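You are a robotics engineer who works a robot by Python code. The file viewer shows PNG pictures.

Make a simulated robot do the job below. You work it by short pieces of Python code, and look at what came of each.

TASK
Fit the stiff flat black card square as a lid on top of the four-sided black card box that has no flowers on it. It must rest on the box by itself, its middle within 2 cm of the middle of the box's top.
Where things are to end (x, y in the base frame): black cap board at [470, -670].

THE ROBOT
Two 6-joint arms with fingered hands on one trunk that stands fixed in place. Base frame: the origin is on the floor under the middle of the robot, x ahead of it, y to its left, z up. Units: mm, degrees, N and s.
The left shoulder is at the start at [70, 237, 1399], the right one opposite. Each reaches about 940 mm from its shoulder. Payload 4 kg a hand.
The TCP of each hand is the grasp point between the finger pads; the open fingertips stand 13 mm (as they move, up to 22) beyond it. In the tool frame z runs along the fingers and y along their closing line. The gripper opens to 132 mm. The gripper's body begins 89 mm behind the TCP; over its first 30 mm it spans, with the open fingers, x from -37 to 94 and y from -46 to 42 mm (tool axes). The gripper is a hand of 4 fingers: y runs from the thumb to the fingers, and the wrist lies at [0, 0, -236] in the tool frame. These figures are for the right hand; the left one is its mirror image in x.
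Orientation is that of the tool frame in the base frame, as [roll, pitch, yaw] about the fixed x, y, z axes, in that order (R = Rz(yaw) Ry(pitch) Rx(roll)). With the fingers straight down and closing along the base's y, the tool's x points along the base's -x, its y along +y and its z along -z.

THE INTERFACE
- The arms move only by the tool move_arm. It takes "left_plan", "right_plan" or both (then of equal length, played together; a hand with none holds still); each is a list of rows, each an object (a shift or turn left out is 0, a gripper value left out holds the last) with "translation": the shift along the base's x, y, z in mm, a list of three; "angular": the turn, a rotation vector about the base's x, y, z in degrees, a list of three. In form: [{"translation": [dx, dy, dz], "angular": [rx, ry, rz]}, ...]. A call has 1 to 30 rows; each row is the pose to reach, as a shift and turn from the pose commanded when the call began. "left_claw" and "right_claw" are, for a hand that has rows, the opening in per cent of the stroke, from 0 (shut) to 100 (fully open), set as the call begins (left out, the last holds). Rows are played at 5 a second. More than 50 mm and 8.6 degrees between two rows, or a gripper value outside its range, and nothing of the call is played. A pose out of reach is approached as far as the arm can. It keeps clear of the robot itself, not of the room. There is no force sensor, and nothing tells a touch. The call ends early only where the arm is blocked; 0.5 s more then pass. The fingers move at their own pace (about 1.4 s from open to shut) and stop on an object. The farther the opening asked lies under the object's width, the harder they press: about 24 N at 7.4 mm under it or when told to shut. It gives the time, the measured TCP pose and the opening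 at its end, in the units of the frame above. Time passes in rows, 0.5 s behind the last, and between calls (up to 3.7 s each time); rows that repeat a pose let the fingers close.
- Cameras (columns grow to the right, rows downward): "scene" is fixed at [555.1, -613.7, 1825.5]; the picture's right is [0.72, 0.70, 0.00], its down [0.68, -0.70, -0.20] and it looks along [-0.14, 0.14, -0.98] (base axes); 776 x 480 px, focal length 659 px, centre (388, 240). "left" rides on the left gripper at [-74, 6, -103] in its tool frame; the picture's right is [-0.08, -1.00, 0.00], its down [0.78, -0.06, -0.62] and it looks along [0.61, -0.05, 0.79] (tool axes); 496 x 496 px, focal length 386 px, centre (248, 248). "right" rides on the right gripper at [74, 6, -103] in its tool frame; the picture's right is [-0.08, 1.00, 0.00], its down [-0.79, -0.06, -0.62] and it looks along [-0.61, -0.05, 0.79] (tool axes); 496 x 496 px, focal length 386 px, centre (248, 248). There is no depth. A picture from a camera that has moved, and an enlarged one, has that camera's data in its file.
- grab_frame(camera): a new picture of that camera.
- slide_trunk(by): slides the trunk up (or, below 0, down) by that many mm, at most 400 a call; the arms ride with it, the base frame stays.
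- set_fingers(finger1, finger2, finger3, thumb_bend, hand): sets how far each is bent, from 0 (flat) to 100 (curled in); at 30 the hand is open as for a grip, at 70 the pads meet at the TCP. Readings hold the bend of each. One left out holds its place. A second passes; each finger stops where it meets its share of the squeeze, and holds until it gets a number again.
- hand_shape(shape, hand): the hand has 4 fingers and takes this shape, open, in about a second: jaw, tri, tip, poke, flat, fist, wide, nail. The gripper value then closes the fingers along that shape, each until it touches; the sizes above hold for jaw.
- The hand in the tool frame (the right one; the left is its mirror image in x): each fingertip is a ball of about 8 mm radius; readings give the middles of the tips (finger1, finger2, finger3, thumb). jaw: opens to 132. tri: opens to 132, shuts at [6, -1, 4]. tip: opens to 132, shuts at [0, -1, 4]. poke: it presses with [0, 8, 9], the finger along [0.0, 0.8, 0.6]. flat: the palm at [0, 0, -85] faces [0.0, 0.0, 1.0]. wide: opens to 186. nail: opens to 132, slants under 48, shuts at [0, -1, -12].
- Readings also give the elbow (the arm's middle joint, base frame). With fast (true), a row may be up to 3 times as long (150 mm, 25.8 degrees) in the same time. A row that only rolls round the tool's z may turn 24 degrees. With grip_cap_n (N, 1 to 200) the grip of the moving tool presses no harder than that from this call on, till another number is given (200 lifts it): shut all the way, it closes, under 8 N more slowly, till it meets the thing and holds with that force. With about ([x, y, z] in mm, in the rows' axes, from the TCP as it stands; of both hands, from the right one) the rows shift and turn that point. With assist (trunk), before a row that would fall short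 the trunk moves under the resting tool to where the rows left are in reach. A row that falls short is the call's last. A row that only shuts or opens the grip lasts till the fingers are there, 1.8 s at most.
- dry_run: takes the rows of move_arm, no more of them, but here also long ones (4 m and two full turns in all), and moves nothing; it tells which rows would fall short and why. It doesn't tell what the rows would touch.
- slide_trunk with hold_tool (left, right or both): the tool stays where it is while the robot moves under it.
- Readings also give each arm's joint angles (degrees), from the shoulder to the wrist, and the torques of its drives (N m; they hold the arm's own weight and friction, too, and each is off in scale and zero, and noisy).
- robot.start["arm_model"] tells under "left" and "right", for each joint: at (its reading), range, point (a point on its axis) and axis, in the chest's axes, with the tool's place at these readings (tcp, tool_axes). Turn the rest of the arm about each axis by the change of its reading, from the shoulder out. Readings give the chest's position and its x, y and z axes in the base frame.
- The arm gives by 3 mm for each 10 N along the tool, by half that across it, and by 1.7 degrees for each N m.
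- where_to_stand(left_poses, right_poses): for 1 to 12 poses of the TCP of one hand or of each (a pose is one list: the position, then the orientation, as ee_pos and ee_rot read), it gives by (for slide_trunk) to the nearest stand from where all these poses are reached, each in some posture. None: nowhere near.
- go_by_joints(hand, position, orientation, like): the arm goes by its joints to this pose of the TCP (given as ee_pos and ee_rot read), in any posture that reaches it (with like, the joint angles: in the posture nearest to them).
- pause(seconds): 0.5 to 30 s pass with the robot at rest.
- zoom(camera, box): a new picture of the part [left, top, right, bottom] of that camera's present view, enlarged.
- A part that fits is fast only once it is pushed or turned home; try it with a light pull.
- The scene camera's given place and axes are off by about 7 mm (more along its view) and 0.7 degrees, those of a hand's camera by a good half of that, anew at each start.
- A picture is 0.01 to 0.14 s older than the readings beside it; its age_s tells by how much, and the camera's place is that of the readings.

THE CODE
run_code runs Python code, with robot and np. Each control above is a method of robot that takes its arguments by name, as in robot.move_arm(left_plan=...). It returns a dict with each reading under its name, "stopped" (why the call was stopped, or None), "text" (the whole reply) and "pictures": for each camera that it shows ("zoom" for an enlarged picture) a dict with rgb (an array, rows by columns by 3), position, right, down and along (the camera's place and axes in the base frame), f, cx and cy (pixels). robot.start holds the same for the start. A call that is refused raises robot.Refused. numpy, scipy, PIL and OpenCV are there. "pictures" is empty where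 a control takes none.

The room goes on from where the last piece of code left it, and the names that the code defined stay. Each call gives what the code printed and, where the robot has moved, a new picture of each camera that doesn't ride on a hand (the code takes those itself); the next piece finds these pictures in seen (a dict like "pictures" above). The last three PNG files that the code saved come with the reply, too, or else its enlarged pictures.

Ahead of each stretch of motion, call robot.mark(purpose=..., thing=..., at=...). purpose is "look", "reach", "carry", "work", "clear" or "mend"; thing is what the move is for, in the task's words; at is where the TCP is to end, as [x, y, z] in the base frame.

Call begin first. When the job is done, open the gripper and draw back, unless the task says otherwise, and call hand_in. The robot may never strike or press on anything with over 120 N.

Request:
begin()

```text
The code runs in /workdir/runs/start0.
time_s: 0.0
left_ee_pos: [698.3, 236.1, 1016.4]
left_ee_rot: [-180.0, -0.1, 179.9]
left_finger_gap: 131.7
left_shape: jaw
left_bend: [30.0, 30.0, 30.0, 30.0]
left_fingertips: [[-23.3, 73.4, 5.6], [-0.4, 74.2, 4.7], [22.5, 73.3, 5.2], [0.2, -75.7, 3.7]]
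left_joint angles: [49.2, 0.0, 0.0, 56.8, 0.0, -106.0, 90.0]
left_joint torques: [25.27, -0.21, -1.56, 11.24, -0.15, -0.02, 0.19]
left_elbow: [361.6, 236.2, 1187.6]
right_ee_pos: [337.4, -438.5, 954.0]
right_ee_rot: [-179.9, 0.0, 179.9]
right_finger_gap: 132.1
right_shape: jaw
right_bend: [30.0, 30.0, 30.0, 30.0]
right_fingertips: [[23.2, 74.4, 5.1], [0.2, 74.1, 5.1], [-23.2, 73.9, 5.3], [0.5, -74.8, 4.0]]
right_joint angles: [-34.5, 84.2, 0.0, 122.1, 65.6, -64.2, -54.0]
right_joint torques: [6.05, 12.71, 0.24, 0.45, -0.32, -0.17, -0.03]
right_elbow: [74.2, -592.8, 1352.3]
trunk travel left (down, up): [-882.0, 58.0]
chest position: [0.9, 0.3, 1399.1]
chest axes: [[1.0, -0.0003, -0.0003], [0.0003, 1.0, 0.0001], [0.0003, -0.0001, 1.0]]
at 0 s; pictures: scene
```

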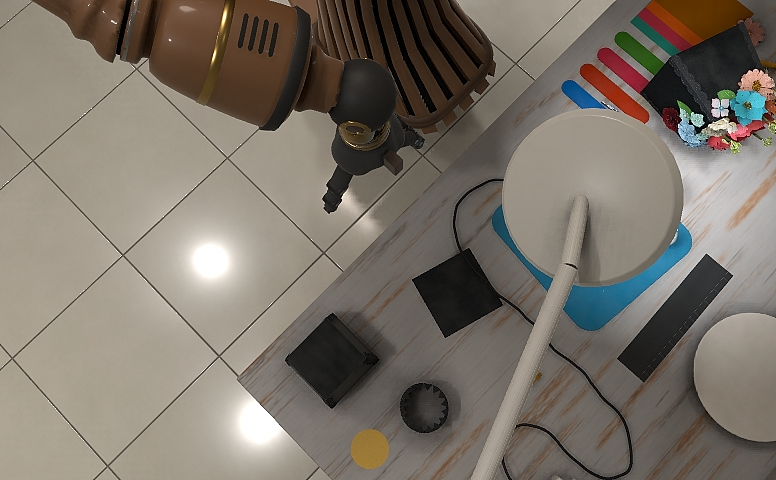

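```python
import json
print({k:v for k,v in robot.start.items() if k not in ('pictures','text','arm_model')})
print(json.dumps(robot.start['arm_model']))
for k,v in robot.start['pictures'].items(): print(k,{a:b for a,b in v.items() if a!='rgb'})
from PIL import Image
def save(p,n): Image.fromarray(p['rgb']).save(n)
Z={}
for n,b in dict(box=[270,295,400,425],sq=[395,230,525,360],all=[230,170,580,480]).items():
    r=robot.zoom(camera='scene',box=b); Z[n]=r['pictures']['zoom']; save(Z[n],n+'.png'); print({a:b for a,b in Z[n].items() if a!='rgb'},Z[n]['rgb'].shape)
```

```text
{'stopped': None, 'time_s': 0.0, 'left_ee_pos': [698.3, 236.1, 1016.4], 'left_ee_rot': [-180.0, -0.1, 179.9], 'left_finger_gap': 131.7, 'left_shape': 'jaw', 'left_bend': [30.0, 30.0, 30.0, 30.0], 'left_fingertips': [[-23.3, 73.4, 5.6], [-0.4, 74.2, 4.7], [22.5, 73.3, 5.2], [0.2, -75.7, 3.7]], 'left_joint angles': [49.2, 0.0, 0.0, 56.8, 0.0, -106.0, 90.0], 'left_joint torques': [25.27, -0.21, -1.56, 11.24, -0.15, -0.02, 0.19], 'left_elbow': [361.6, 236.2, 1187.6], 'right_ee_pos': [337.4, -438.5, 954.0], 'right_ee_rot': [-179.9, 0.0, 179.9], 'right_finger_gap': 132.1, 'right_shape': 'jaw', 'right_bend': [30.0, 30.0, 30.0, 30.0], 'right_fingertips': [[23.2, 74.4, 5.1], [0.2, 74.1, 5.1], [-23.2, 73.9, 5.3], [0.5, -74.8, 4.0]], 'right_joint angles': [-34.5, 84.2, 0.0, 122.1, 65.6, -64.2, -54.0], 'right_joint torques': [6.05, 12.71, 0.24, 0.45, -0.32, -0.17, -0.03], 'right_elbow': [74.2, -592.8, 1352.3], 'trunk travel left (down, up)': [-882.0, 58.0], 'chest position': [0.9, 0.3, 1399.1], 'chest axes': [[1.0, -0.0003, -0.0003], [0.0003, 1.0, 0.0001], [0.0003, -0.0001, 1.0]]}
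{"left": {"at": [49.19, 0.02, 0.0, 56.84, 0.02, -106.03, 90.01], "range": [[-66.0, 170.0], [-23.0, 147.0], [0.0, 0.0], [2.0, 144.0], [-164.0, 164.0], [-115.0, 115.0], [-172.0, 172.0]], "point": [[69.6, 163.9, 0.3], [69.6, 236.8, 0.3], [151.0, 236.8, -70.0], [361.3, 236.9, -210.2], [475.0, 236.9, -210.0], [698.3, 237.0, -145.8], [698.3, 236.9, -200.8]], "axis": [[0.0, -1.0, 0.0001], [0.6533, 0.0001, 0.7571], [0.0, 0.0, 0.0], [0.0002, -1.0, -0.0001], [-0.961, -0.0002, -0.2765], [0.0001, -1.0, 0.0003], [-0.0003, 0.0003, 1.0]], "slides": [false, false, false, false, false, false, false], "tcp": [698.3, 236.9, -382.2], "tool_axes": [[-1.0, -0.0004, -0.0003], [-0.0004, 1.0, -0.0003], [0.0003, -0.0003, -1.0]]}, "right": {"at": [-34.51, 84.19, 0.0, 122.11, 65.62, -64.17, -54.02], "range": [[-66.0, 170.0], [-23.0, 147.0], [0.0, 0.0], [2.0, 144.0], [-164.0, 164.0], [-115.0, 115.0], [-172.0, 172.0]], "point": [[69.6, -163.7, 0.3], [69.6, -236.6, 0.3], [63.4, -343.6, -8.7], [74.8, -593.2, -47.3], [166.6, -561.7, -106.5], [335.9, -438.9, -207.6], [335.9, -438.9, -262.6]], "axis": [[0.0, -1.0, 0.0001], [-0.8242, 0.0, 0.5663], [0.0, 0.0, 0.0], [0.5634, -0.1012, 0.82], [0.7286, 0.5287, -0.4354], [0.5873, -0.8094, 0.0], [0.0002, 0.0002, -1.0]], "slides": [false, false, false, false, false, false, false], "tcp": [335.9, -438.9, -444.0], "tool_axes": [[-1.0, 0.0002, -0.0002], [0.0002, 1.0, 0.0002], [0.0002, 0.0002, -1.0]]}}
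scene {'position': array([ 555.1, -613.7, 1825.5]), 'right': array([0.7185, 0.6955, 0.    ]), 'down': array([ 0.6817, -0.7042, -0.1984]), 'along': array([-0.138 ,  0.1426, -0.9801]), 'f': 659.4, 'cx': 388.0, 'cy': 240.0, 'age_s': 0.033}
right {'position': array([ 261.4, -433.7, 1058. ]), 'right': array([ 7.83e-02,  9.97e-01, -6.00e-04]), 'down': array([ 0.7847, -0.0612,  0.6168]), 'along': array([ 0.6149, -0.0488, -0.7871]), 'f': 385.7, 'cx': 248.0, 'cy': 248.0, 'age_s': 0.029}
left {'position': array([ 772.4,  242.6, 1119.1]), 'right': array([ 7.840e-02, -9.969e-01, -3.000e-04]), 'down': array([-0.7846, -0.0618,  0.6169]), 'along': array([-0.615 , -0.0482, -0.787 ]), 'f': 385.7, 'cx': 248.0, 'cy': 248.0, 'age_s': 0.028}
{'position': array([ 555.1, -613.7, 1825.5]), 'right': array([0.7185, 0.6955, 0.    ]), 'down': array([ 0.6817, -0.7042, -0.1984]), 'along': array([-0.138 ,  0.1426, -0.9801]), 'f': 2434.7, 'cx': 583.7, 'cy': -203.1, 'age_s': 0.033} (480, 776, 3)
{'position': array([ 555.1, -613.7, 1825.5]), 'right': array([0.7185, 0.6955, 0.    ]), 'down': array([ 0.6817, -0.7042, -0.1984]), 'along': array([-0.138 ,  0.1426, -0.9801]), 'f': 2434.7, 'cx': 122.2, 'cy': 36.9, 'age_s': 0.033} (480, 776, 3)
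{'position': array([ 555.1, -613.7, 1825.5]), 'right': array([0.7185, 0.6955, 0.    ]), 'down': array([ 0.6817, -0.7042, -0.1984]), 'along': array([-0.138 ,  0.1426, -0.9801]), 'f': 1021.0, 'cx': 361.7, 'cy': 108.4, 'age_s': 0.033} (480, 776, 3)
at 0 s; pictures: box.png, sq.png, all.png
```

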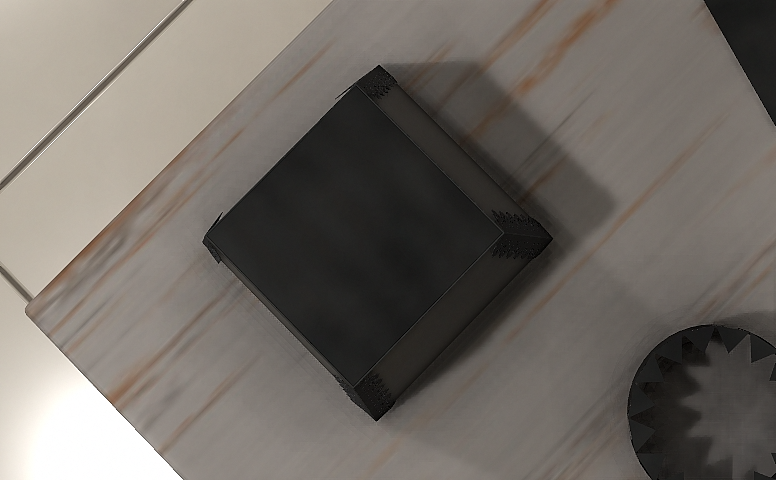

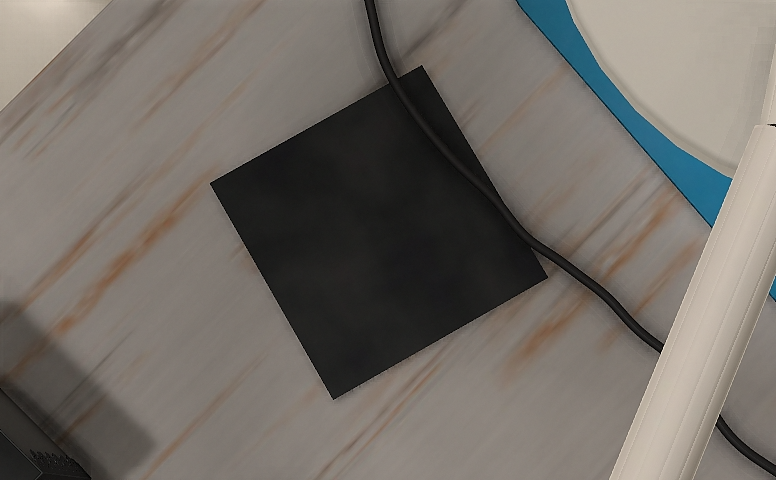

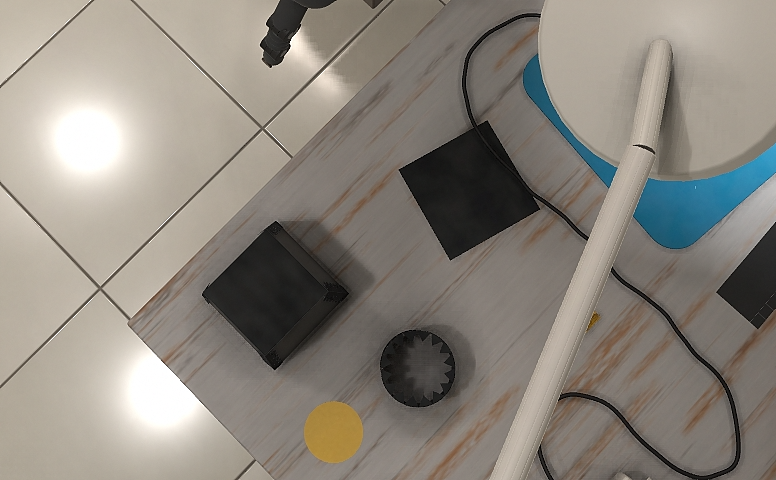

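```python
for c in ('right','left'):
    p=robot.grab_frame(camera=c)['pictures'][c]; Z[c+'0']=p
    Image.fromarray(p['rgb']).resize((992,992),Image.LANCZOS).save(c+'0.png')
r=robot.zoom(camera='scene',box=[420,100,776,480]); save(r['pictures']['zoom'],'z.png')
```

```text
at 0 s; pictures: right0.png, left0.png, z.png
```

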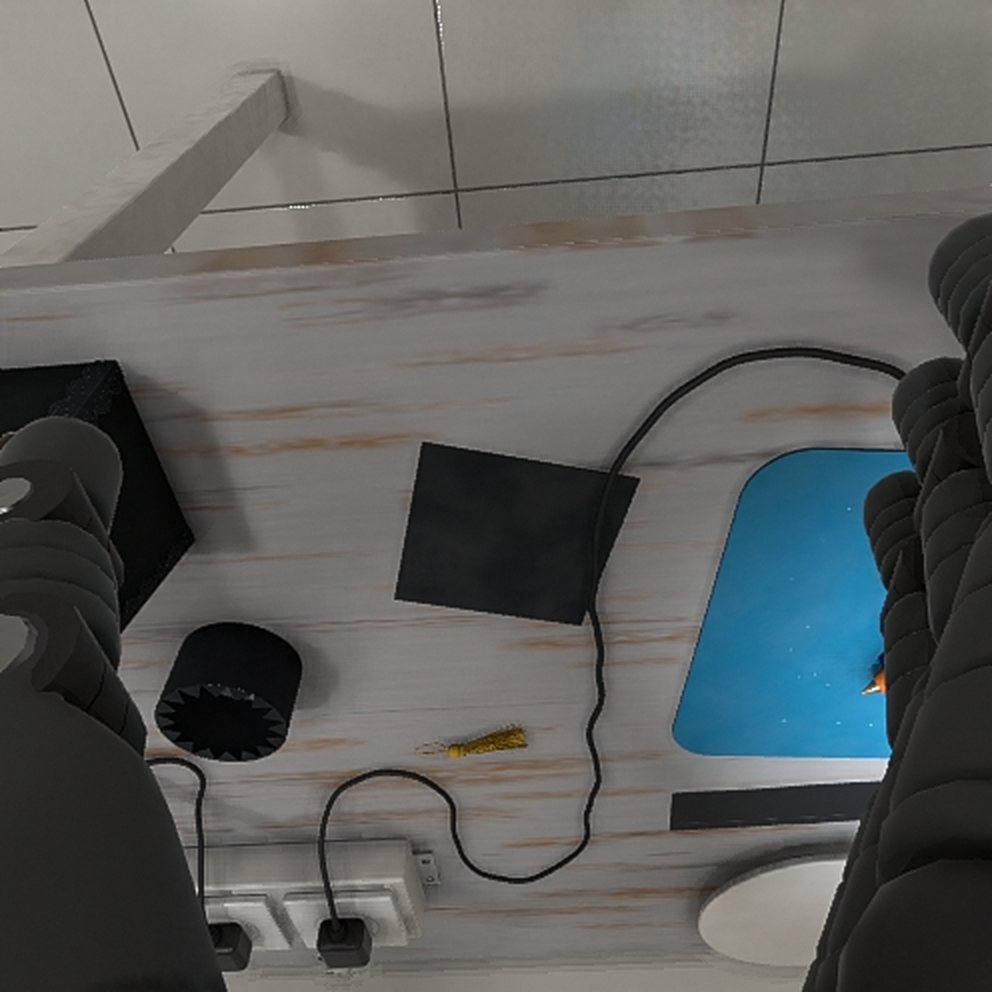

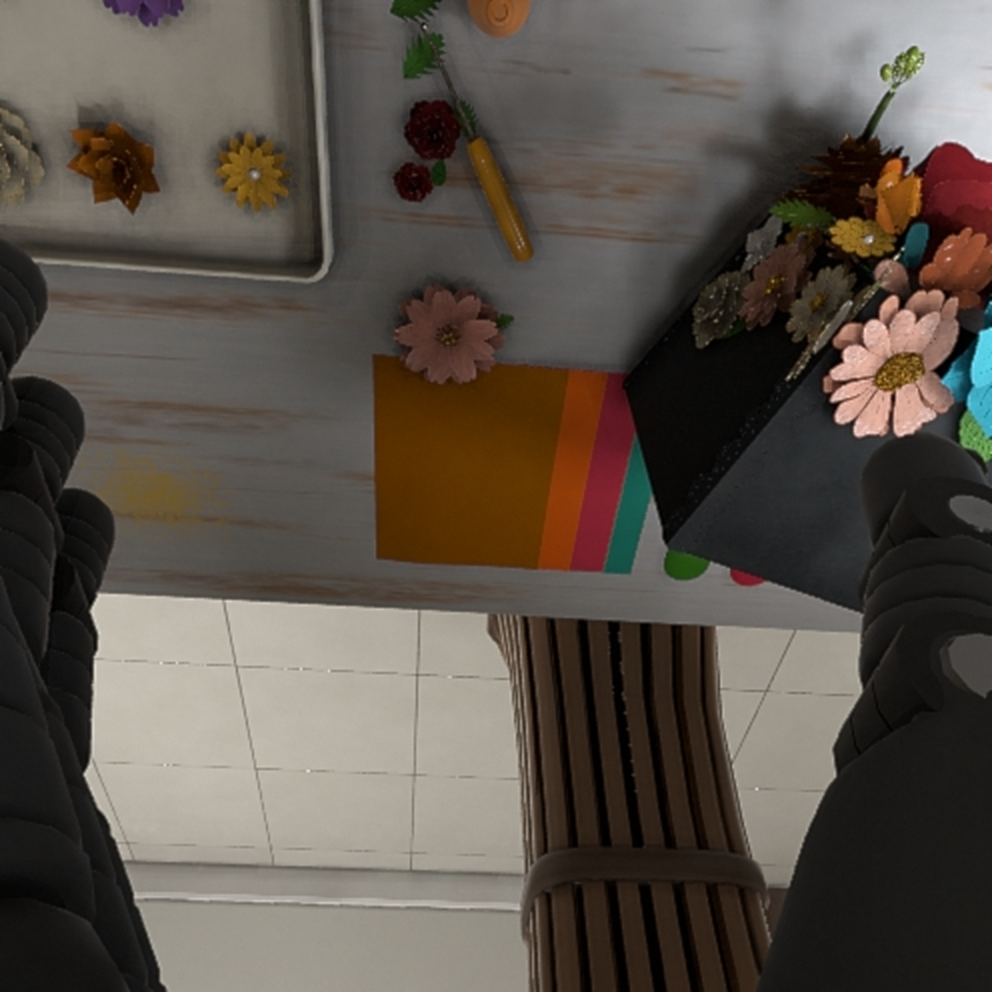

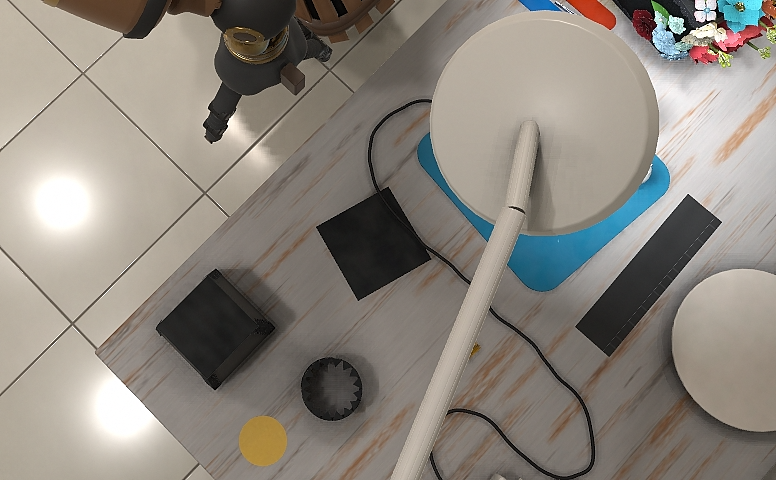

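```python
def ray(p,u,v):
    d=np.array(p['along'])+np.array(p['right'])*(u-p['cx'])/p['f']+np.array(p['down'])*(v-p['cy'])/p['f']
    return np.array(p['position'],float),d/np.linalg.norm(d)
def tri(*rs):
    A=np.zeros((3,3));b=np.zeros(3)
    for o,d in rs:
        M=np.eye(3)-np.outer(d,d);A+=M;b+=M@o
    x=np.linalg.solve(A,b)
    return x,[round(float(np.linalg.norm(np.cross(x-o,d))),1) for o,d in rs]
def onz(p,u,v,z):
    o,d=ray(p,u,v); return o+d*(z-o[2])/d[2]
def proj(p,x):
    d=np.array(x)-p['position']; a=d@p['along']
    return np.array([p['cx']+p['f']*(d@p['right'])/a,p['cy']+p['f']*(d@p['down'])/a])
np.set_printoptions(precision=1,suppress=True)
R0=Z['right0']
sq_s=[(210,183),(422,65),(548,277),(333,400)]
sq_r=[(423,442),(640,479),(582,626),(395,599)]
for a,b in zip(sq_s,sq_r):
    print(tri(ray(Z['sq'],*a),ray(R0,b[0]/2,b[1]/2)))
for n,b in dict(rbox=[0,160,130,330],rsq=[180,200,340,340]).items():
    r=robot.zoom(camera='right',box=b); Z[n]=r['pictures']['zoom']
    im=(255*(Z[n]['rgb']/255.)**0.55).astype(np.uint8)
    Image.fromarray(im).resize((im.shape[1]*2,im.shape[0]*2),Image.LANCZOS).save(n+'.png'); print(Z[n]['rgb'].shape)
r=robot.zoom(camera='scene',box=[275,305,390,415]); Z['box2']=r['pictures']['zoom']
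im=(255*(Z['box2']['rgb']/255.)**0.5).astype(np.uint8)
Image.fromarray(im).resize((im.shape[1]*2,im.shape[0]*2),Image.LANCZOS).save('box2.png')
```

```text
(array([ 475.2, -481.7,  740.4]), [5.6, 5.6])
(array([ 508.7, -373.7,  735.8]), [4.1, 4.1])
(array([ 614.2, -405.9,  740.1]), [3.6, 3.6])
(array([ 581.2, -513.3,  742.5]), [4.8, 4.8])
(496, 496, 3)
(496, 496, 3)
at 0 s; pictures: rbox.png, rsq.png, box2.png
```

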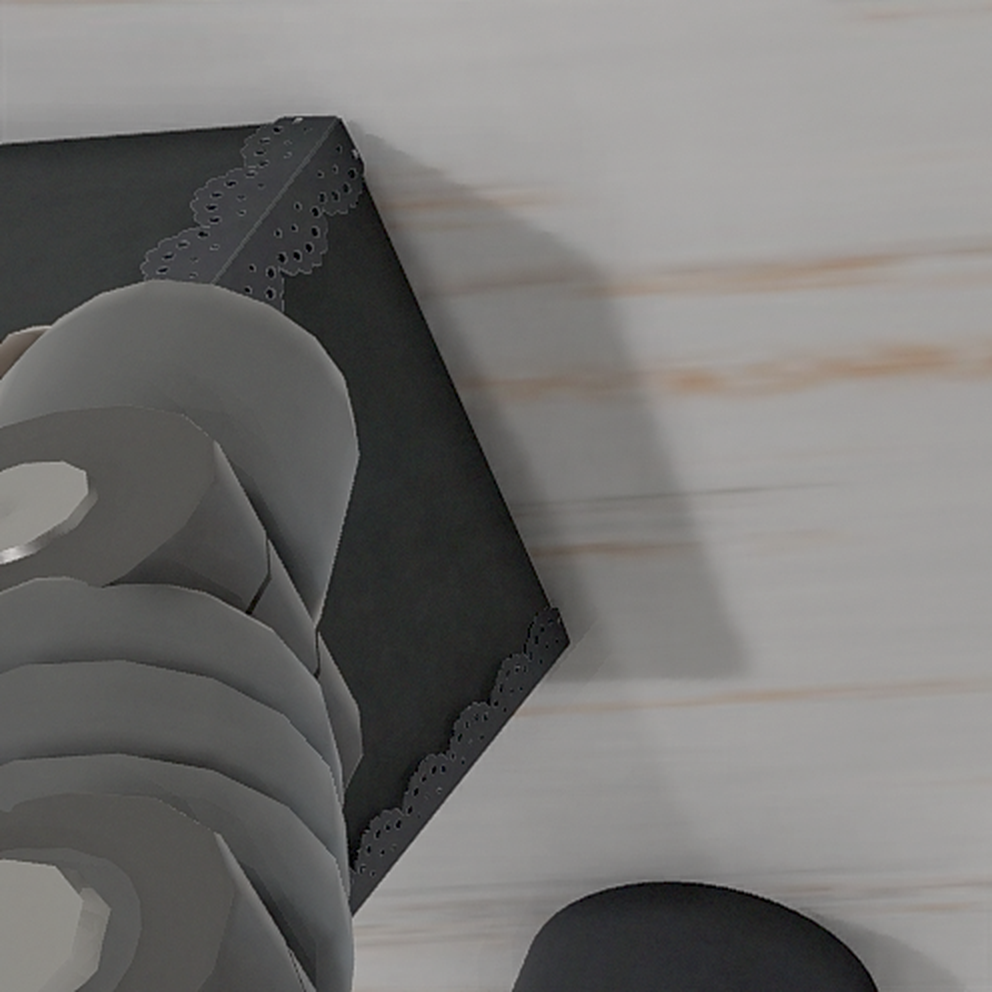

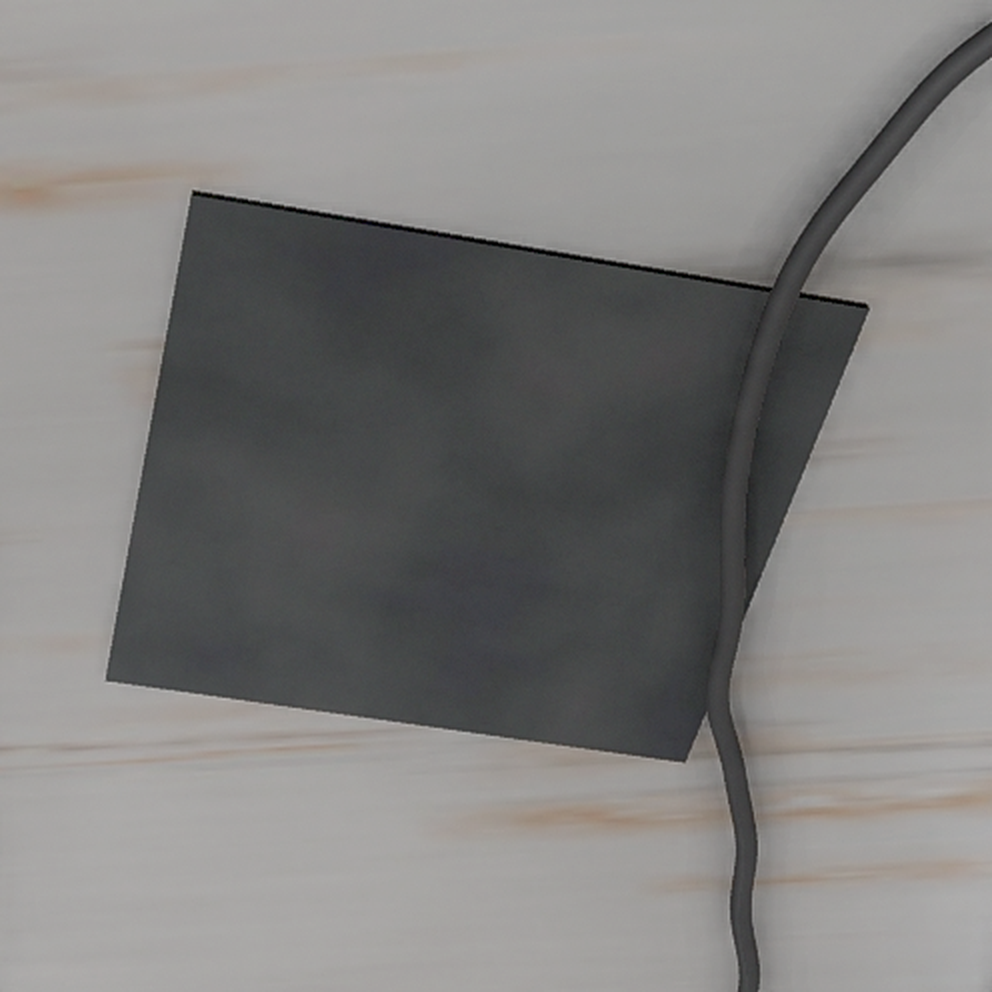

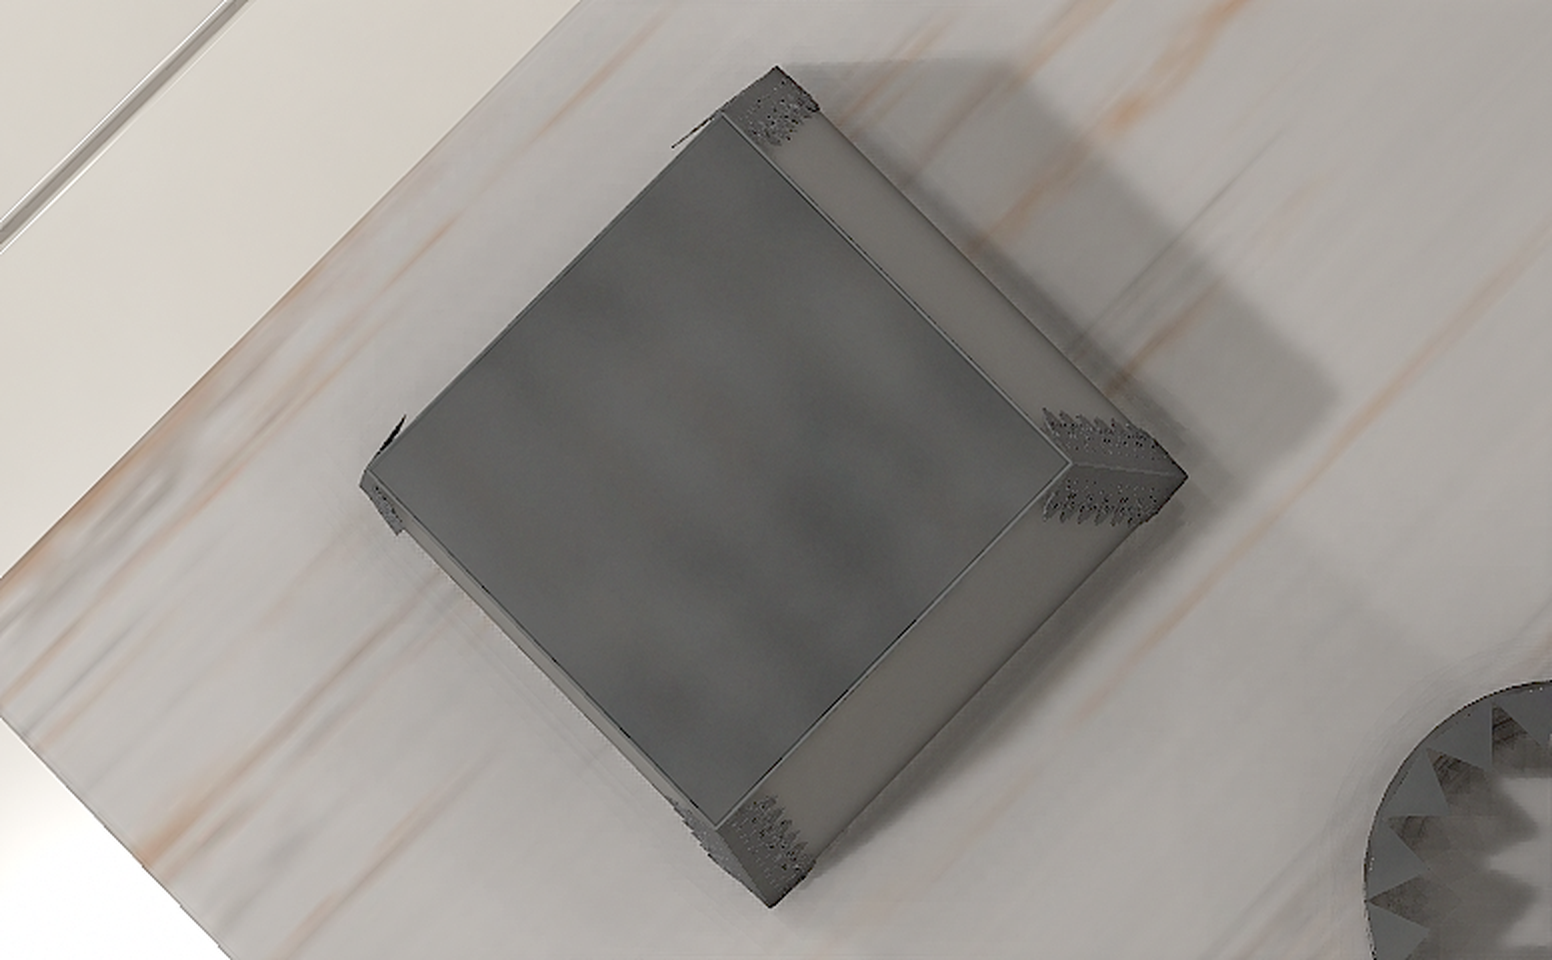

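```python
B=Z['box2']; zt=740
base=[(777,66),(1188,477),(770,908),(360,484)]
top=[(722,113),(1071,463),(718,826),(369,469)]
bb=np.array([onz(B,u/2,v/2,zt) for u,v in base]); print(bb,bb.mean(0),[np.linalg.norm(bb[i]-bb[i-1]) for i in range(4)])
for z in (820,840,850,860,870,880):
    tt=np.array([onz(B,u/2,v/2,z) for u,v in top]); print(z,tt.mean(0),np.array([np.linalg.norm(tt[i]-tt[i-1]) for i in range(4)]))
print(tri(ray(B,777/2,66/2),ray(Z['rbox'],340/2,117/2)),tri(ray(B,1188/2,477/2),ray(Z['rbox'],570/2,643/2)))
S=robot.start['pictures']['scene']
for n,uv in dict(tcorner=(237,378),tedge=(480,130),ring=(424,408),disc=(369,449),mat=(492,222)).items(): print(n,onz(S,*uv,zt))
print('card scene',np.array([onz(Z['sq'],*a,zt) for a in sq_s]))
print('card right',np.array([onz(Z['rsq'],u/2,v/2,zt+1) for u,v in [(193,195),(868,309),(685,762),(106,681)]]))
print('cord',np.array([onz(R0,u/2,v/2,zt+3) for u,v in [(900,375),(800,352),(720,367),(660,410),(612,472),(600,540),(592,600),(600,690),(595,790),(580,850),(520,880)]]))
# lamp
for z in (1000,1100,1200,1300): 
    a=onz(S,503,197,z);b=onz(S,684,200,z); print(z,(a+b)/2,np.linalg.norm(a-b), onz(S,570,265,z),onz(S,485,478,z))
```

```text
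[[ 421.5 -606.4  740. ]
 [ 530.2 -607.2  740. ]
 [ 529.3 -716.   740. ]
 [ 420.6 -715.   740. ]] [ 475.4 -661.2  740. ] [np.float64(108.56233949171575), np.float64(108.69672649266629), np.float64(108.81746918267996), np.float64(108.69201517837207)]
820 [ 472.8 -662.3  820. ] [85.3 85.7 85.1 85.5]
840 [ 474.4 -661.3  840. ] [83.6 84.  83.4 83.8]
850 [ 475.3 -660.8  850. ] [82.7 83.1 82.6 82.9]
860 [ 476.1 -660.4  860. ] [81.9 82.3 81.7 82.1]
870 [ 476.9 -659.9  870. ] [81.  81.4 80.9 81.2]
880 [ 477.7 -659.4  880. ] [80.2 80.6 80.  80.4]
(array([ 417.6, -611.4,  748. ]), [6.9, 6.9]) (array([ 526.8, -612.2,  745.2]), [6.1, 6.1])
tcorner [ 385.2 -788.   740. ]
tedge [ 381.5 -204.4  740. ]
ring [ 634.  -612.5  740. ]
disc [ 614.8 -718.4  740. ]
mat [ 506.9 -311.3  740. ]
card scene [[ 477.2 -476.5  740. ]
 [ 509.1 -370.5  740. ]
 [ 614.7 -402.2  740. ]
 [ 582.9 -508.6  740. ]]
card right [[ 472.9 -487.2  741. ]
 [ 504.2 -378.8  741. ]
 [ 611.9 -410.2  741. ]
 [ 581.1 -518.6  741. ]]
cord [[ 451.2 -261.6  743. ]
 [ 435.7 -309.6  743. ]
 [ 440.6 -344.9  743. ]
 [ 461.6 -371.1  743. ]
 [ 496.7 -393.5  743. ]
 [ 542.1 -399.3  743. ]
 [ 588.2 -403.7  743. ]
 [ 671.5 -398.7  743. ]
 [ 788.6 -401.8  743. ]
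 [ 876.  -413.9  743. ]
 [ 922.8 -465.4  743. ]]
1000 [ 591.8 -269.4 1000. ] 233.95942894736592 [ 627.1 -356.4 1000. ] [ 722.9 -621.  1000. ]
1100 [ 587.3 -311.1 1100. ] 205.6178869791811 [ 618.4 -387.5 1100. ] [ 702.5 -620.1 1100. ]
1200 [ 582.9 -352.8 1200. ] 177.27634501099627 [ 609.7 -418.7 1200. ] [ 682.2 -619.2 1200. ]
1300 [ 578.4 -394.5 1300. ] 148.93480304281132 [ 600.9 -449.9 1300. ] [ 661.9 -618.3 1300. ]
at 0 s; pictures: none, as the robot has not moved
```

```python
from scipy.spatial.transform import Rotation as Ro
def Rt(yaw,pitch):
    # pitch 0: fingers down, thumb toward robot; pitch 90: fingers level toward +x, thumb under
    R=np.array([[0,1,0],[1,0,0],[0,0,-1.]]).T
    return Ro.from_euler('z',yaw,degrees=True)*Ro.from_euler('y',-pitch,degrees=True)*Ro.from_matrix(R)
def eul(R): return [float(a) for a in R.as_euler('xyz',degrees=True)]
print(Rt(0,90).as_matrix())
P=[[540,-458,755]+eul(Rt(-16,0)),[400,-490,755]+eul(Rt(0,0)),[350,-490,742]+eul(Rt(0,90)),[420,-668,870]+eul(Rt(0,90)),[350,-668,850]+eul(Rt(0,90))]
for p in P:
    print(p,robot.where_to_stand(right_poses=[p])['text'])
print(robot.where_to_stand(right_poses=P)['text'])
L0=Z['left0']
for uv in [(625,385),(665,540),(860,610),(330,270),(375,355),(378,558),(500,10),(100,595),(860,632)]: print(uv,onz(L0,uv[0]/2,uv[1]/2,740))
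print('table edge R',[onz(R0,u/2,v/2,740) for u,v in [(0,291),(500,252),(930,217)]])
print('pink',tri(ray(L0,900/2,370/2),ray(S,757,84)),'blue',tri(ray(L0,985/2,360/2),ray(S,748,104)))
r=robot.zoom(camera='right',box=[0,80,496,200]); Z['edge']=r['pictures']['zoom']; save(Z['edge'],'edge.png')
r=robot.zoom(camera='scene',box=[250,0,520,230]); save(r['pictures']['zoom'],'hand.png')
```

```text
[[ 0.  0.  1.]
 [ 1.  0.  0.]
 [ 0.  1. -0.]]
[540, -458, 755, -179.99999999999997, 0.0, 74.0] by: -200.0
[400, -490, 755, 180.0, 0.0, 90.0] by: -100.0
[350, -490, 742, 90.00000000000003, 0.0, 90.0] by: -200.0
[420, -668, 870, 90.00000000000003, 0.0, 90.0] by: -100.0
[350, -668, 850, 90.00000000000003, 0.0, 90.0] by: -100.0
by: -100.0
(625, 385) [560.7 153.4 740. ]
(665, 540) [448.4 106.4 740. ]
(860, 610) [394.4 -44.9 740. ]
(330, 270) [614.9 314.9 740. ]
(375, 355) [568.5 292.9 740. ]
(378, 558) [417.6 293.7 740. ]
(500, 10) [733.6 237.9 740. ]
(100, 595) [367.4 486.7 740. ]
(860, 632) [372.1 -53.3 740. ]
table edge R [array([ 380.5, -659. ,  740. ]), array([ 380.3, -441.6,  740. ]), array([ 379.5, -265.6,  740. ])]
pink (array([656.6,  93. , 883.2]), [2.7, 2.7]) blue (array([664.1,  61.9, 879.2]), [6.1, 6.1])
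at 0 s; pictures: scene, edge.png, hand.png
```

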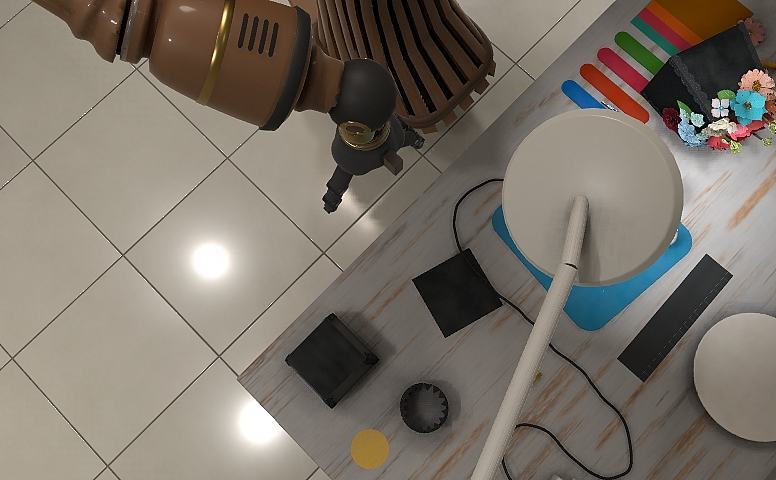

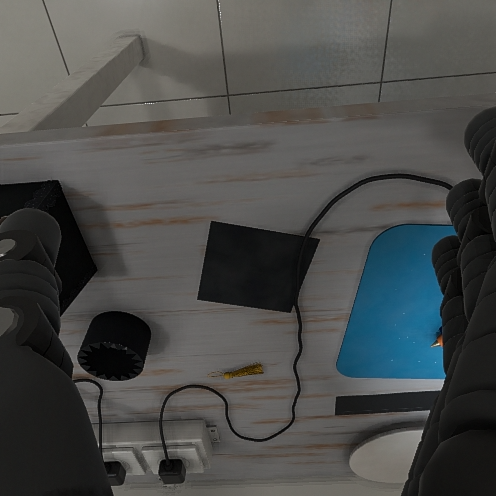

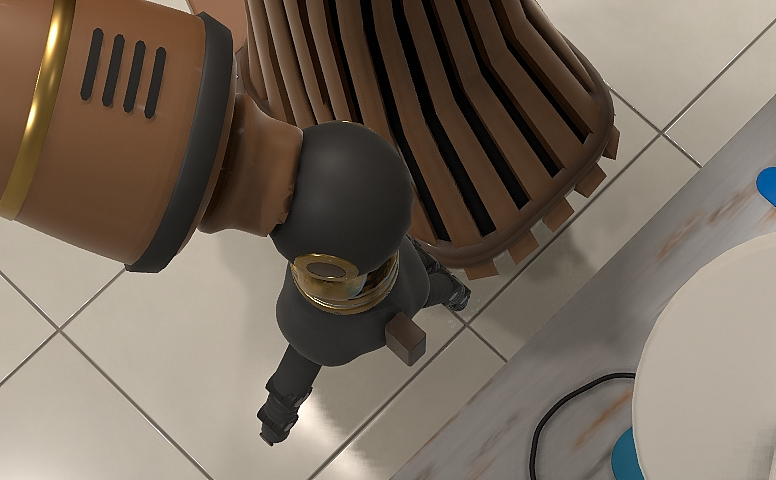

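```python
from scipy.optimize import least_squares
AM=robot.start['arm_model']['right']
def fk(q,chest=(0.9,0.3,1399.1)):
    R=np.eye(3);t=np.zeros(3);pts=[]
    for i in range(7):
        p=np.array(AM['point'][i]);a=np.array(AM['axis'][i])
        pts.append(R@p+t+chest)
        if np.linalg.norm(a)<.1: continue
        Ri=Ro.from_rotvec(a/np.linalg.norm(a)*np.radians(q[i]-AM['at'][i])).as_matrix()
        t=t+R@(p-Ri@p);R=R@Ri
    return R@np.array(AM['tcp'])+t+chest,R@np.array(AM['tool_axes']).T,pts
idx=[0,1,3,4,5,6]
lo=np.array([AM['range'][i][0] for i in idx]);hi=np.array([AM['range'][i][1] for i in idx])
def ik(p,R,q0,dz=0):
    ch=(0.9,0.3,1399.1+dz)
    def f(x):
        q=np.zeros(7);q[idx]=x;a,b,_=fk(q,ch)
        return np.r_[a-p,300*(Ro.from_matrix(b)*R.inv()).as_rotvec()]
    s=least_squares(f,np.clip(np.array(q0)[idx],lo+1e-3,hi-1e-3),bounds=(lo,hi));q=np.zeros(7);q[idx]=s.x
    return q,np.linalg.norm(s.fun),fk(q,ch)[2]
from scipy.spatial.transform import Slerp
def sim(W,dz,q=None):
    q=np.array(AM['at']) if q is None else q
    for k in range(len(W)):
        if k==0: q,e,pts=ik(np.array(W[0][0],float),W[0][1],q,dz)
        else:
            sl=Slerp([0,1],Ro.concatenate([W[k-1][1],W[k][1]]));em=0
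            for s in np.linspace(0,1,9)[1:]:
                q,e,pts=ik(np.array(W[k-1][0])*(1-s)+s*np.array(W[k][0]),sl(s),q,dz);em=max(em,e)
            e=em
        print(W[k][0],q,round(e,1),'elbow',pts[3],'wrist',pts[5])
Rs=Ro.from_euler('xyz',robot.start['right_ee_rot'],degrees=True)
for dz in (-100,-150,-200):
    print(dz)
    sim([([337,-438,954+dz],Rs),([540,-458,800],Rt(-16,0)),([540,-458,755],Rt(-16,0)),([400,-490,755],Rt(0,0)),([370,-490,790],Rt(0,30)),([320,-490,742],Rt(0,90)),([350,-490,742],Rt(0,90)),([350,-490,880],Rt(0,90)),([420,-668,870],Rt(0,90)),([350,-668,850],Rt(0,90))],dz)
```

```text
-100
[337, -438, 854] [-32.9  81.3   0.  122.1  64.4 -66.9 -55.1] 0.0 elbow [  67.4 -590.6 1237.1] wrist [ 337.  -437.5 1090.4]
[540, -458, 800] [ 18.8  29.    0.   78.4  27.6 -98.6  10.4] 0.0 elbow [ 201.2 -409.9 1012.7] wrist [ 540.  -458.  1036.4]
[540, -458, 755] [ 18.7  26.6   0.   71.8  25.1 -92.3   8. ] 0.0 elbow [ 202.8 -396.9 1005.9] wrist [ 540.  -458.   991.4]
[400, -490, 755] [ -9.2  45.2   0.   95.4  44.7 -84.7   3.8] 0.0 elbow [  61.3 -490.7 1045.2] wrist [ 400.1 -490.   991.4]
[370, -490, 790] [-59.3  90.    0.  113.3   1.9 -23.4  88.2] 3.1 elbow [  86.5 -594.7 1272.6] wrist [ 253.3 -488.5  992.3]
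[320, -490, 742] [ -43.6   30.4    0.    84.9 -142.5  -43.9  172. ] 56.0 elbow [-120.1 -417.9 1054.1] wrist [  87.8 -448.9  782.9]
[350, -490, 742] [ -40.1   30.1    0.    84.4 -142.6  -40.9  172. ] 55.9 elbow [-105.2 -416.1 1042. ] wrist [ 116.5 -448.5  782.3]
[350, -490, 880] [ -56.2   52.1    0.   101.4 -120.8  -49.7  168.2] 48.0 elbow [ -95.1 -519.  1150.7] wrist [ 113.6 -490.   880. ]
[420, -668, 870] [ -49.2   65.3    0.    86.9 -106.2  -46.7  172. ] 63.3 elbow [ -22.3 -562.  1178. ] wrist [ 183.8 -607.2  907.5]
[350, -668, 850] [ -58.4   64.8    0.    87.2 -107.   -55.2  172. ] 69.3 elbow [ -43.2 -560.5 1192.6] wrist [ 117.6 -603.8  892.7]
-150
[337, -438, 804] [-32.9  81.3   0.  122.1  64.4 -66.9 -55.1] 0.0 elbow [  67.4 -590.6 1187.1] wrist [ 337.  -437.5 1040.4]
[540, -458, 800] [  20.    31.6    0.    84.2   30.6 -105.1   12.9] 0.0 elbow [ 204.6 -423.9  973.2] wrist [ 540.  -458.  1036.4]
[540, -458, 755] [ 18.9  29.2   0.   79.1  27.9 -99.3  10.6] 0.0 elbow [ 201.3 -411.4  963.6] wrist [ 540.  -458.   991.4]
[400, -490, 755] [-10.8  52.9   0.  102.   51.7 -86.6   9.5] 0.0 elbow [  60.8 -522.1 1031.1] wrist [ 400.1 -490.   991.4]
[370, -490, 790] [-54.1  90.    0.  117.4  12.9 -30.4  78.5] 40.9 elbow [  88.8 -594.7 1224.1] wrist [ 275.2 -465.4  966.8]
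[320, -490, 742] [ -49.2   37.2    0.    91.6 -136.4  -45.5  172. ] 38.2 elbow [-125.2 -452.9 1039.1] wrist [  85.4 -466.   768.6]
[350, -490, 742] [ -45.4   36.8    0.    91.1 -136.5  -42.1  172. ] 33.8 elbow [-111.8 -451.  1025.5] wrist [ 114.6 -465.7  768.1]
[350, -490, 880] [ -66.    66.1    0.   109.3 -104.6  -60.4  159.6] 25.5 elbow [ -49.6 -563.9 1161.7] wrist [ 116.6 -487.8  871.5]
[420, -668, 870] [-62.   79.8   0.   90.1 -93.1 -60.3 172. ] 48.3 elbow [  29.1 -589.1 1192.1] wrist [ 184.7 -619.   887.8]
[350, -668, 850] [-66.   73.6   0.   89.4 -99.3 -64.7 172. ] 54.4 elbow [  -9.2 -580.2 1179.7] wrist [ 120.7 -613.4  863.9]
-200
[337, -438, 754] [-32.9  81.3   0.  122.1  64.4 -66.9 -55.1] 0.0 elbow [  67.4 -590.6 1137.1] wrist [ 337.  -437.5  990.4]
[540, -458, 800] [  22.4   33.9    0.    88.7   33.7 -111.3   15.2] 0.0 elbow [ 212.6 -436.4  936.3] wrist [ 540.  -458.  1036.4]
[540, -458, 755] [  20.2   31.8    0.    84.8   30.9 -105.7   13.1] 0.0 elbow [ 205.2 -425.2  924.4] wrist [ 540.  -458.   991.4]
[400, -490, 755] [-12.4  62.5   0.  107.4  60.2 -86.   15.4] 0.0 elbow [  65.4 -554.1 1030.9] wrist [ 400.1 -490.   991.4]
[370, -490, 790] [-46.5  90.    0.  122.5  24.8 -40.8  69.4] 73.4 elbow [  92.  -594.7 1176.7] wrist [ 301.9 -437.3  955.8]
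[320, -490, 742] [ -54.7   44.8    0.    96.7 -129.9  -49.4  172. ] 74.9 elbow [-119.  -489.  1027.1] wrist [  83.9 -482.9  750.6]
[350, -490, 742] [ -50.6   44.4    0.    96.2 -129.9  -45.6  172. ] 10.3 elbow [-107.5 -487.  1012.5] wrist [ 113.6 -482.8  750.3]
[350, -490, 880] [ -66.    68.6    0.   112.6 -100.6  -64.4  155.8] 41.8 elbow [ -36.4 -570.  1117.6] wrist [ 131.  -474.5  833.8]
[420, -668, 870] [-66.   85.4   0.   90.6 -88.2 -68.2 172. ] 50.6 elbow [  56.9 -593.6 1159.1] wrist [ 193.9 -621.3  845.9]
[350, -668, 850] [-66.   75.4   0.   89.5 -97.9 -68.9 172. ] 60.0 elbow [   0.5 -583.1 1134. ] wrist [ 131.5 -616.2  818.7]
at 0 s; pictures: none, as the robot has not moved
```

```python
for dz in (-50,-100,-150):
  for yaw in (0,-16):
    print(dz,yaw)
    sim([([320,-490,742],Rt(yaw,90)),([355,-490,742],Rt(yaw,90)),([365,-510,880],Rt(yaw,90)),([420,-668,880],Rt(0,90)),([420,-668,852],Rt(0,90)),([350,-668,850],Rt(0,90))],dz,q=np.array([-35,30,0,80,40,45,0.]))
```

```text
-50 0
[320, -490, 742] [-26.   25.2   0.   51.2  12.1  63.1  17.4] 0.0 elbow [ -43.6 -388.7 1044.1] wrist [  83.6 -490.   742.1]
[355, -490, 742] [-22.3  25.    0.   50.4  10.6  60.4  18.1] 0.0 elbow [ -23.7 -387.8 1037. ] wrist [ 118.6 -490.   742.1]
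[365, -510, 880] [-44.8  43.1   0.   88.2  41.9  46.1   1.7] 0.0 elbow [ -91.6 -481.2 1141.5] wrist [ 128.6 -510.   880.1]
[420, -668, 880] [-24.4  48.6   0.   55.9  22.8  53.   31.7] 0.0 elbow [   1.1 -505.1 1120.5] wrist [ 183.6 -668.   880. ]
[420, -668, 852] [-17.4  44.4   0.   46.3  14.4  57.2  35.1] 0.0 elbow [  23.7 -487.1 1095.7] wrist [ 183.6 -668.   852. ]
[350, -668, 850] [-27.9  45.7   0.   49.7  22.2  62.4  31.5] 0.0 elbow [ -19.  -492.8 1113.5] wrist [ 113.6 -668.   850. ]
-50 -16
[320, -490, 742] [-28.9  19.9   0.   60.5  30.3  55.7   0.9] 0.0 elbow [ -65.1 -358.3 1039.3] wrist [  92.7 -424.9  742.1]
[355, -490, 742] [-25.2  19.7   0.   59.6  29.9  52.9   0.4] 0.0 elbow [ -44.7 -357.4 1030.8] wrist [ 127.7 -424.9  742.1]
[365, -510, 880] [-44.   35.6   0.   95.3  62.7  43.6 -22.4] 0.0 elbow [-109.3 -445.  1118. ] wrist [ 137.7 -444.9  880.1]
[420, -668, 880] [-24.4  48.6   0.   55.9  22.8  53.   31.7] 0.0 elbow [   1.1 -505.1 1120.5] wrist [ 183.6 -668.   880. ]
[420, -668, 852] [-17.4  44.4   0.   46.3  14.4  57.2  35.1] 0.0 elbow [  23.7 -487.1 1095.7] wrist [ 183.6 -668.   852. ]
[350, -668, 850] [-27.9  45.7   0.   49.7  22.2  62.4  31.5] 0.0 elbow [ -19.  -492.8 1113.5] wrist [ 113.6 -668.   850. ]
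-100 0
[320, -490, 742] [-36.1  29.8   0.   69.   20.9  55.2  12.6] 0.0 elbow [ -87.4 -414.5 1029.7] wrist [  83.6 -490.   742.1]
[355, -490, 742] [-32.2  29.6   0.   68.4  19.5  51.9  13.4] 0.0 elbow [ -68.9 -413.4 1018.9] wrist [ 118.6 -490.   742.1]
[365, -510, 880] [-54.1  54.    0.   98.6  59.7  49.4  -9.1] 0.0 elbow [ -81.9 -526.2 1150.4] wrist [ 128.6 -510.   880.1]
[420, -668, 880] [-36.2  57.8   0.   69.   40.6  50.2  23.3] 0.0 elbow [ -17.  -539.7 1126.9] wrist [ 183.6 -668.   880. ]
[420, -668, 852] [-29.5  52.3   0.   62.1  30.1  51.   28.4] 0.0 elbow [ -10.2 -519.9 1093.2] wrist [ 183.6 -668.   852. ]
[350, -668, 850] [-41.   54.2   0.   64.8  38.5  58.7  23.9] 0.0 elbow [ -43.3 -527.1 1120.6] wrist [ 113.6 -668.   850. ]
-100 -16
[320, -490, 742] [-37.4  23.7   0.   76.4  39.5  50.   -6.5] 0.0 elbow [-103.9 -380.4 1019.6] wrist [  92.7 -424.9  742.1]
[355, -490, 742] [-33.4  23.5   0.   75.7  39.5  46.8  -7.4] 0.0 elbow [ -84.4 -379.2 1007.7] wrist [ 127.7 -424.9  742.1]
[365, -510, 880] [-51.1  44.7   0.  105.6  77.3  47.8 -31.7] 0.0 elbow [-108.3 -488.3 1115.1] wrist [ 137.7 -444.9  880.1]
[420, -668, 880] [-36.2  57.8   0.   69.   40.6  50.2  23.3] 0.0 elbow [ -17.  -539.7 1126.9] wrist [ 183.6 -668.   880. ]
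[420, -668, 852] [-29.5  52.3   0.   62.1  30.1  51.   28.4] 0.0 elbow [ -10.2 -519.9 1093.2] wrist [ 183.6 -668.   852. ]
[350, -668, 850] [-41.   54.2   0.   64.8  38.5  58.7  23.9] 0.0 elbow [ -43.3 -527.1 1120.6] wrist [ 113.6 -668.   850. ]
-150 0
[320, -490, 742] [-44.7  35.8   0.   82.6  32.   50.8   5.6] 0.0 elbow [-111.6 -446.  1020.7] wrist [  83.6 -490.   742.1]
[355, -490, 742] [-40.4  35.5   0.   82.   30.9  47.    6.3] 0.0 elbow [ -94.7 -444.5 1006.9] wrist [ 118.6 -490.   742.1]
[365, -510, 880] [-66.   70.2   0.  106.8  78.2  61.9 -18. ] 5.2 elbow [ -27.6 -573.6 1171.5] wrist [ 130.6 -508.7  874.1]
[420, -668, 880] [-52.1  72.3   0.   79.2  65.   56.1  12.4] 5.3 elbow [   3.8 -577.8 1157.9] wrist [ 183.6 -668.   880.1]
[420, -668, 852] [-42.2  63.1   0.   73.8  50.2  51.2  18.7] 0.0 elbow [ -15.1 -556.  1108.3] wrist [ 183.6 -668.   852.1]
[350, -668, 850] [-56.1  66.6   0.   76.2  59.2  62.4  14.3] 0.0 elbow [ -30.4 -565.2 1143.9] wrist [ 113.6 -668.   850.1]
-150 -16
[320, -490, 742] [-44.7  28.6   0.   89.4  50.4  47.3 -14.9] 0.0 elbow [-128.4 -408.1 1003.7] wrist [  92.7 -424.9  742.1]
[355, -490, 742] [-40.4  28.3   0.   88.7  51.2  43.7 -16.5] 0.0 elbow [-109.9 -406.4  988.7] wrist [ 127.7 -424.9  742.1]
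[365, -510, 880] [-60.3  59.2   0.  114.9  91.8  59.2 -37.5] 0.0 elbow [ -73.6 -544.1 1131.4] wrist [ 137.7 -444.9  880. ]
[420, -668, 880] [-52.1  72.3   0.   79.2  65.   56.1  12.4] 0.0 elbow [   3.8 -577.8 1157.9] wrist [ 183.6 -668.   880.1]
[420, -668, 852] [-42.2  63.1   0.   73.8  50.2  51.2  18.7] 0.0 elbow [ -15.1 -556.  1108.3] wrist [ 183.6 -668.   852.1]
[350, -668, 850] [-56.1  66.6   0.   76.2  59.2  62.4  14.3] 0.0 elbow [ -30.4 -565.2 1143.9] wrist [ 113.6 -668.   850.1]
at 0 s; pictures: none, as the robot has not moved
```

```python
from scipy.interpolate import CubicSpline
def show(r):
    print({k:r[k] for k in r if k.startswith('right_') or k in('stopped','time_s','chest position','left_ee_pos')})
def rows_of(poses):
    return [dict(translation=[float(a) for a in (np.array(p)-CMD[0])],angular=[float(a) for a in (R*CMD[1].inv()).as_rotvec(degrees=True)]) for p,R in poses]
def go(poses,**kw):
    global CMD,last
    r=robot.move_arm(right_plan=rows_of(poses),**kw)
    CMD=(np.array(poses[-1][0],float),poses[-1][1]); last=r; show(r); return r
def ease(n,a=0.25):
    t=np.linspace(0,1,2001); v=np.minimum(1,np.minimum(t,1-t)/a); s=np.cumsum(v); s=(s-s[0])/(s[-1]-s[0])
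    return np.interp(np.arange(1,n+1)/n,t,s)
def bez(P,s):
    P=[np.array(p,float) for p in P]
    while len(P)>1: P=[a*(1-s)+b*s for a,b in zip(P[:-1],P[1:])]
    return P[0]
def path(ctrl,R1,n):
    sl=Slerp([0,1],Ro.concatenate([CMD[1],R1]))
    return [(bez([CMD[0]]+ctrl,s),sl(s)) for s in ease(n)]
robot.mark(purpose='reach',thing='flat black card square',at=[543,-460,758])
r=robot.slide_trunk(by=-60); show(r)
CMD=(np.array(r['right_ee_pos']),Ro.from_euler('xyz',r['right_ee_rot'],degrees=True))
pl=path([[430,-470,830],[540,-460,815],[543,-460,795]],Rt(-16,0),18)
d=robot.dry_run(right_plan=rows_of(pl)); print(d['text'])
```

```text
{'stopped': None, 'time_s': 1.3, 'left_ee_pos': [699.9, 238.7, 955.8], 'right_ee_pos': [336.3, -438.0, 895.2], 'right_ee_rot': [-179.9, -0.1, 179.9], 'right_finger_gap': 132.1, 'right_shape': 'jaw', 'right_bend': [30.0, 30.0, 30.0, 30.0], 'right_fingertips': [[23.2, 74.4, 5.1], [0.2, 74.1, 5.1], [-23.2, 73.9, 5.3], [0.5, -74.8, 4.0]], 'right_joint angles': [-34.4, 84.1, 0.0, 122.2, 65.6, -64.3, -54.0], 'right_joint torques': [6.32, 12.5, 0.08, 0.1, -0.38, -0.25, -0.09], 'right_elbow': [75.1, -592.1, 1291.7], 'chest position': [1.2, 0.2, 1340.0]}
every row is in reach
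right fingertips at the last pose, as now bent (base frame): [[620.0, -459.0, 790.0], [614.0, -481.0, 790.0], [608.0, -503.0, 790.0], [471.0, -440.0, 791.0]]
at 1 s; pictures: scene
```

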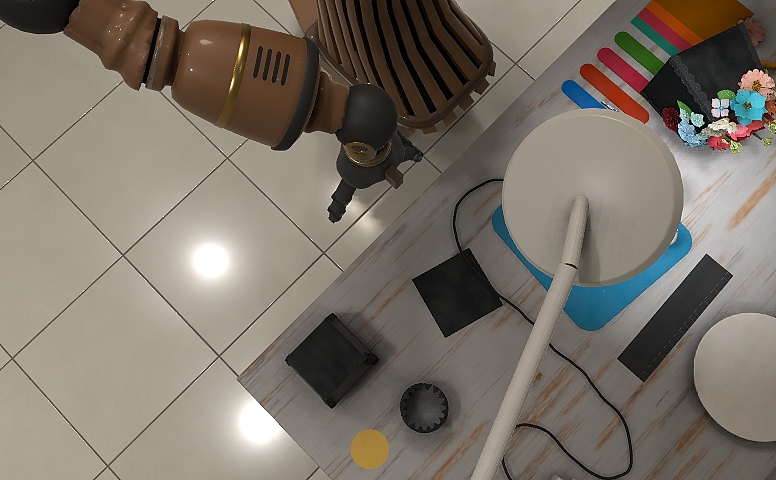

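```python
R1=robot.grab_frame(camera='right')['pictures']['right']
r=go(pl,right_claw=12)
R2=robot.grab_frame(camera='right')['pictures']['right']
def big(p,n,g=0.6,k=2):
    im=(255*(p['rgb']/255.)**g).astype(np.uint8)
    Image.fromarray(im).resize((im.shape[1]*k,im.shape[0]*k),Image.LANCZOS).save(n)
big(R1,'r1.png');big(R2,'r2.png')
print({a:b for a,b in R2.items() if a!='rgb'})
```

```text
{'stopped': None, 'time_s': 5.5, 'left_ee_pos': [699.3, 235.9, 955.2], 'right_ee_pos': [543.9, -460.4, 793.7], 'right_ee_rot': [179.9, 0.1, 73.9], 'right_finger_gap': 16.0, 'right_shape': 'jaw', 'right_bend': [66.0, 66.0, 66.0, 65.0], 'right_fingertips': [[23.1, 14.8, 5.0], [-0.8, 15.1, 4.7], [-23.0, 15.0, 4.8], [-0.4, -17.7, 4.1]], 'right_joint angles': [19.4, 26.5, 0.0, 70.7, 24.8, -91.9, 7.6], 'right_joint torques': [14.5, 9.33, 0.18, 5.16, -0.36, -0.11, -0.08], 'right_elbow': [209.1, -396.6, 1048.5], 'chest position': [0.8, -0.3, 1340.0]}
{'position': array([ 568.5, -391.7,  898. ]), 'right': array([ 0.9, -0.4,  0. ]), 'down': array([-0.3, -0.7,  0.6]), 'along': array([-0.2, -0.6, -0.8]), 'f': 385.7, 'cx': 248.0, 'cy': 248.0, 'age_s': 0.043}
at 5 s; pictures: scene, r1.png, r2.png
```

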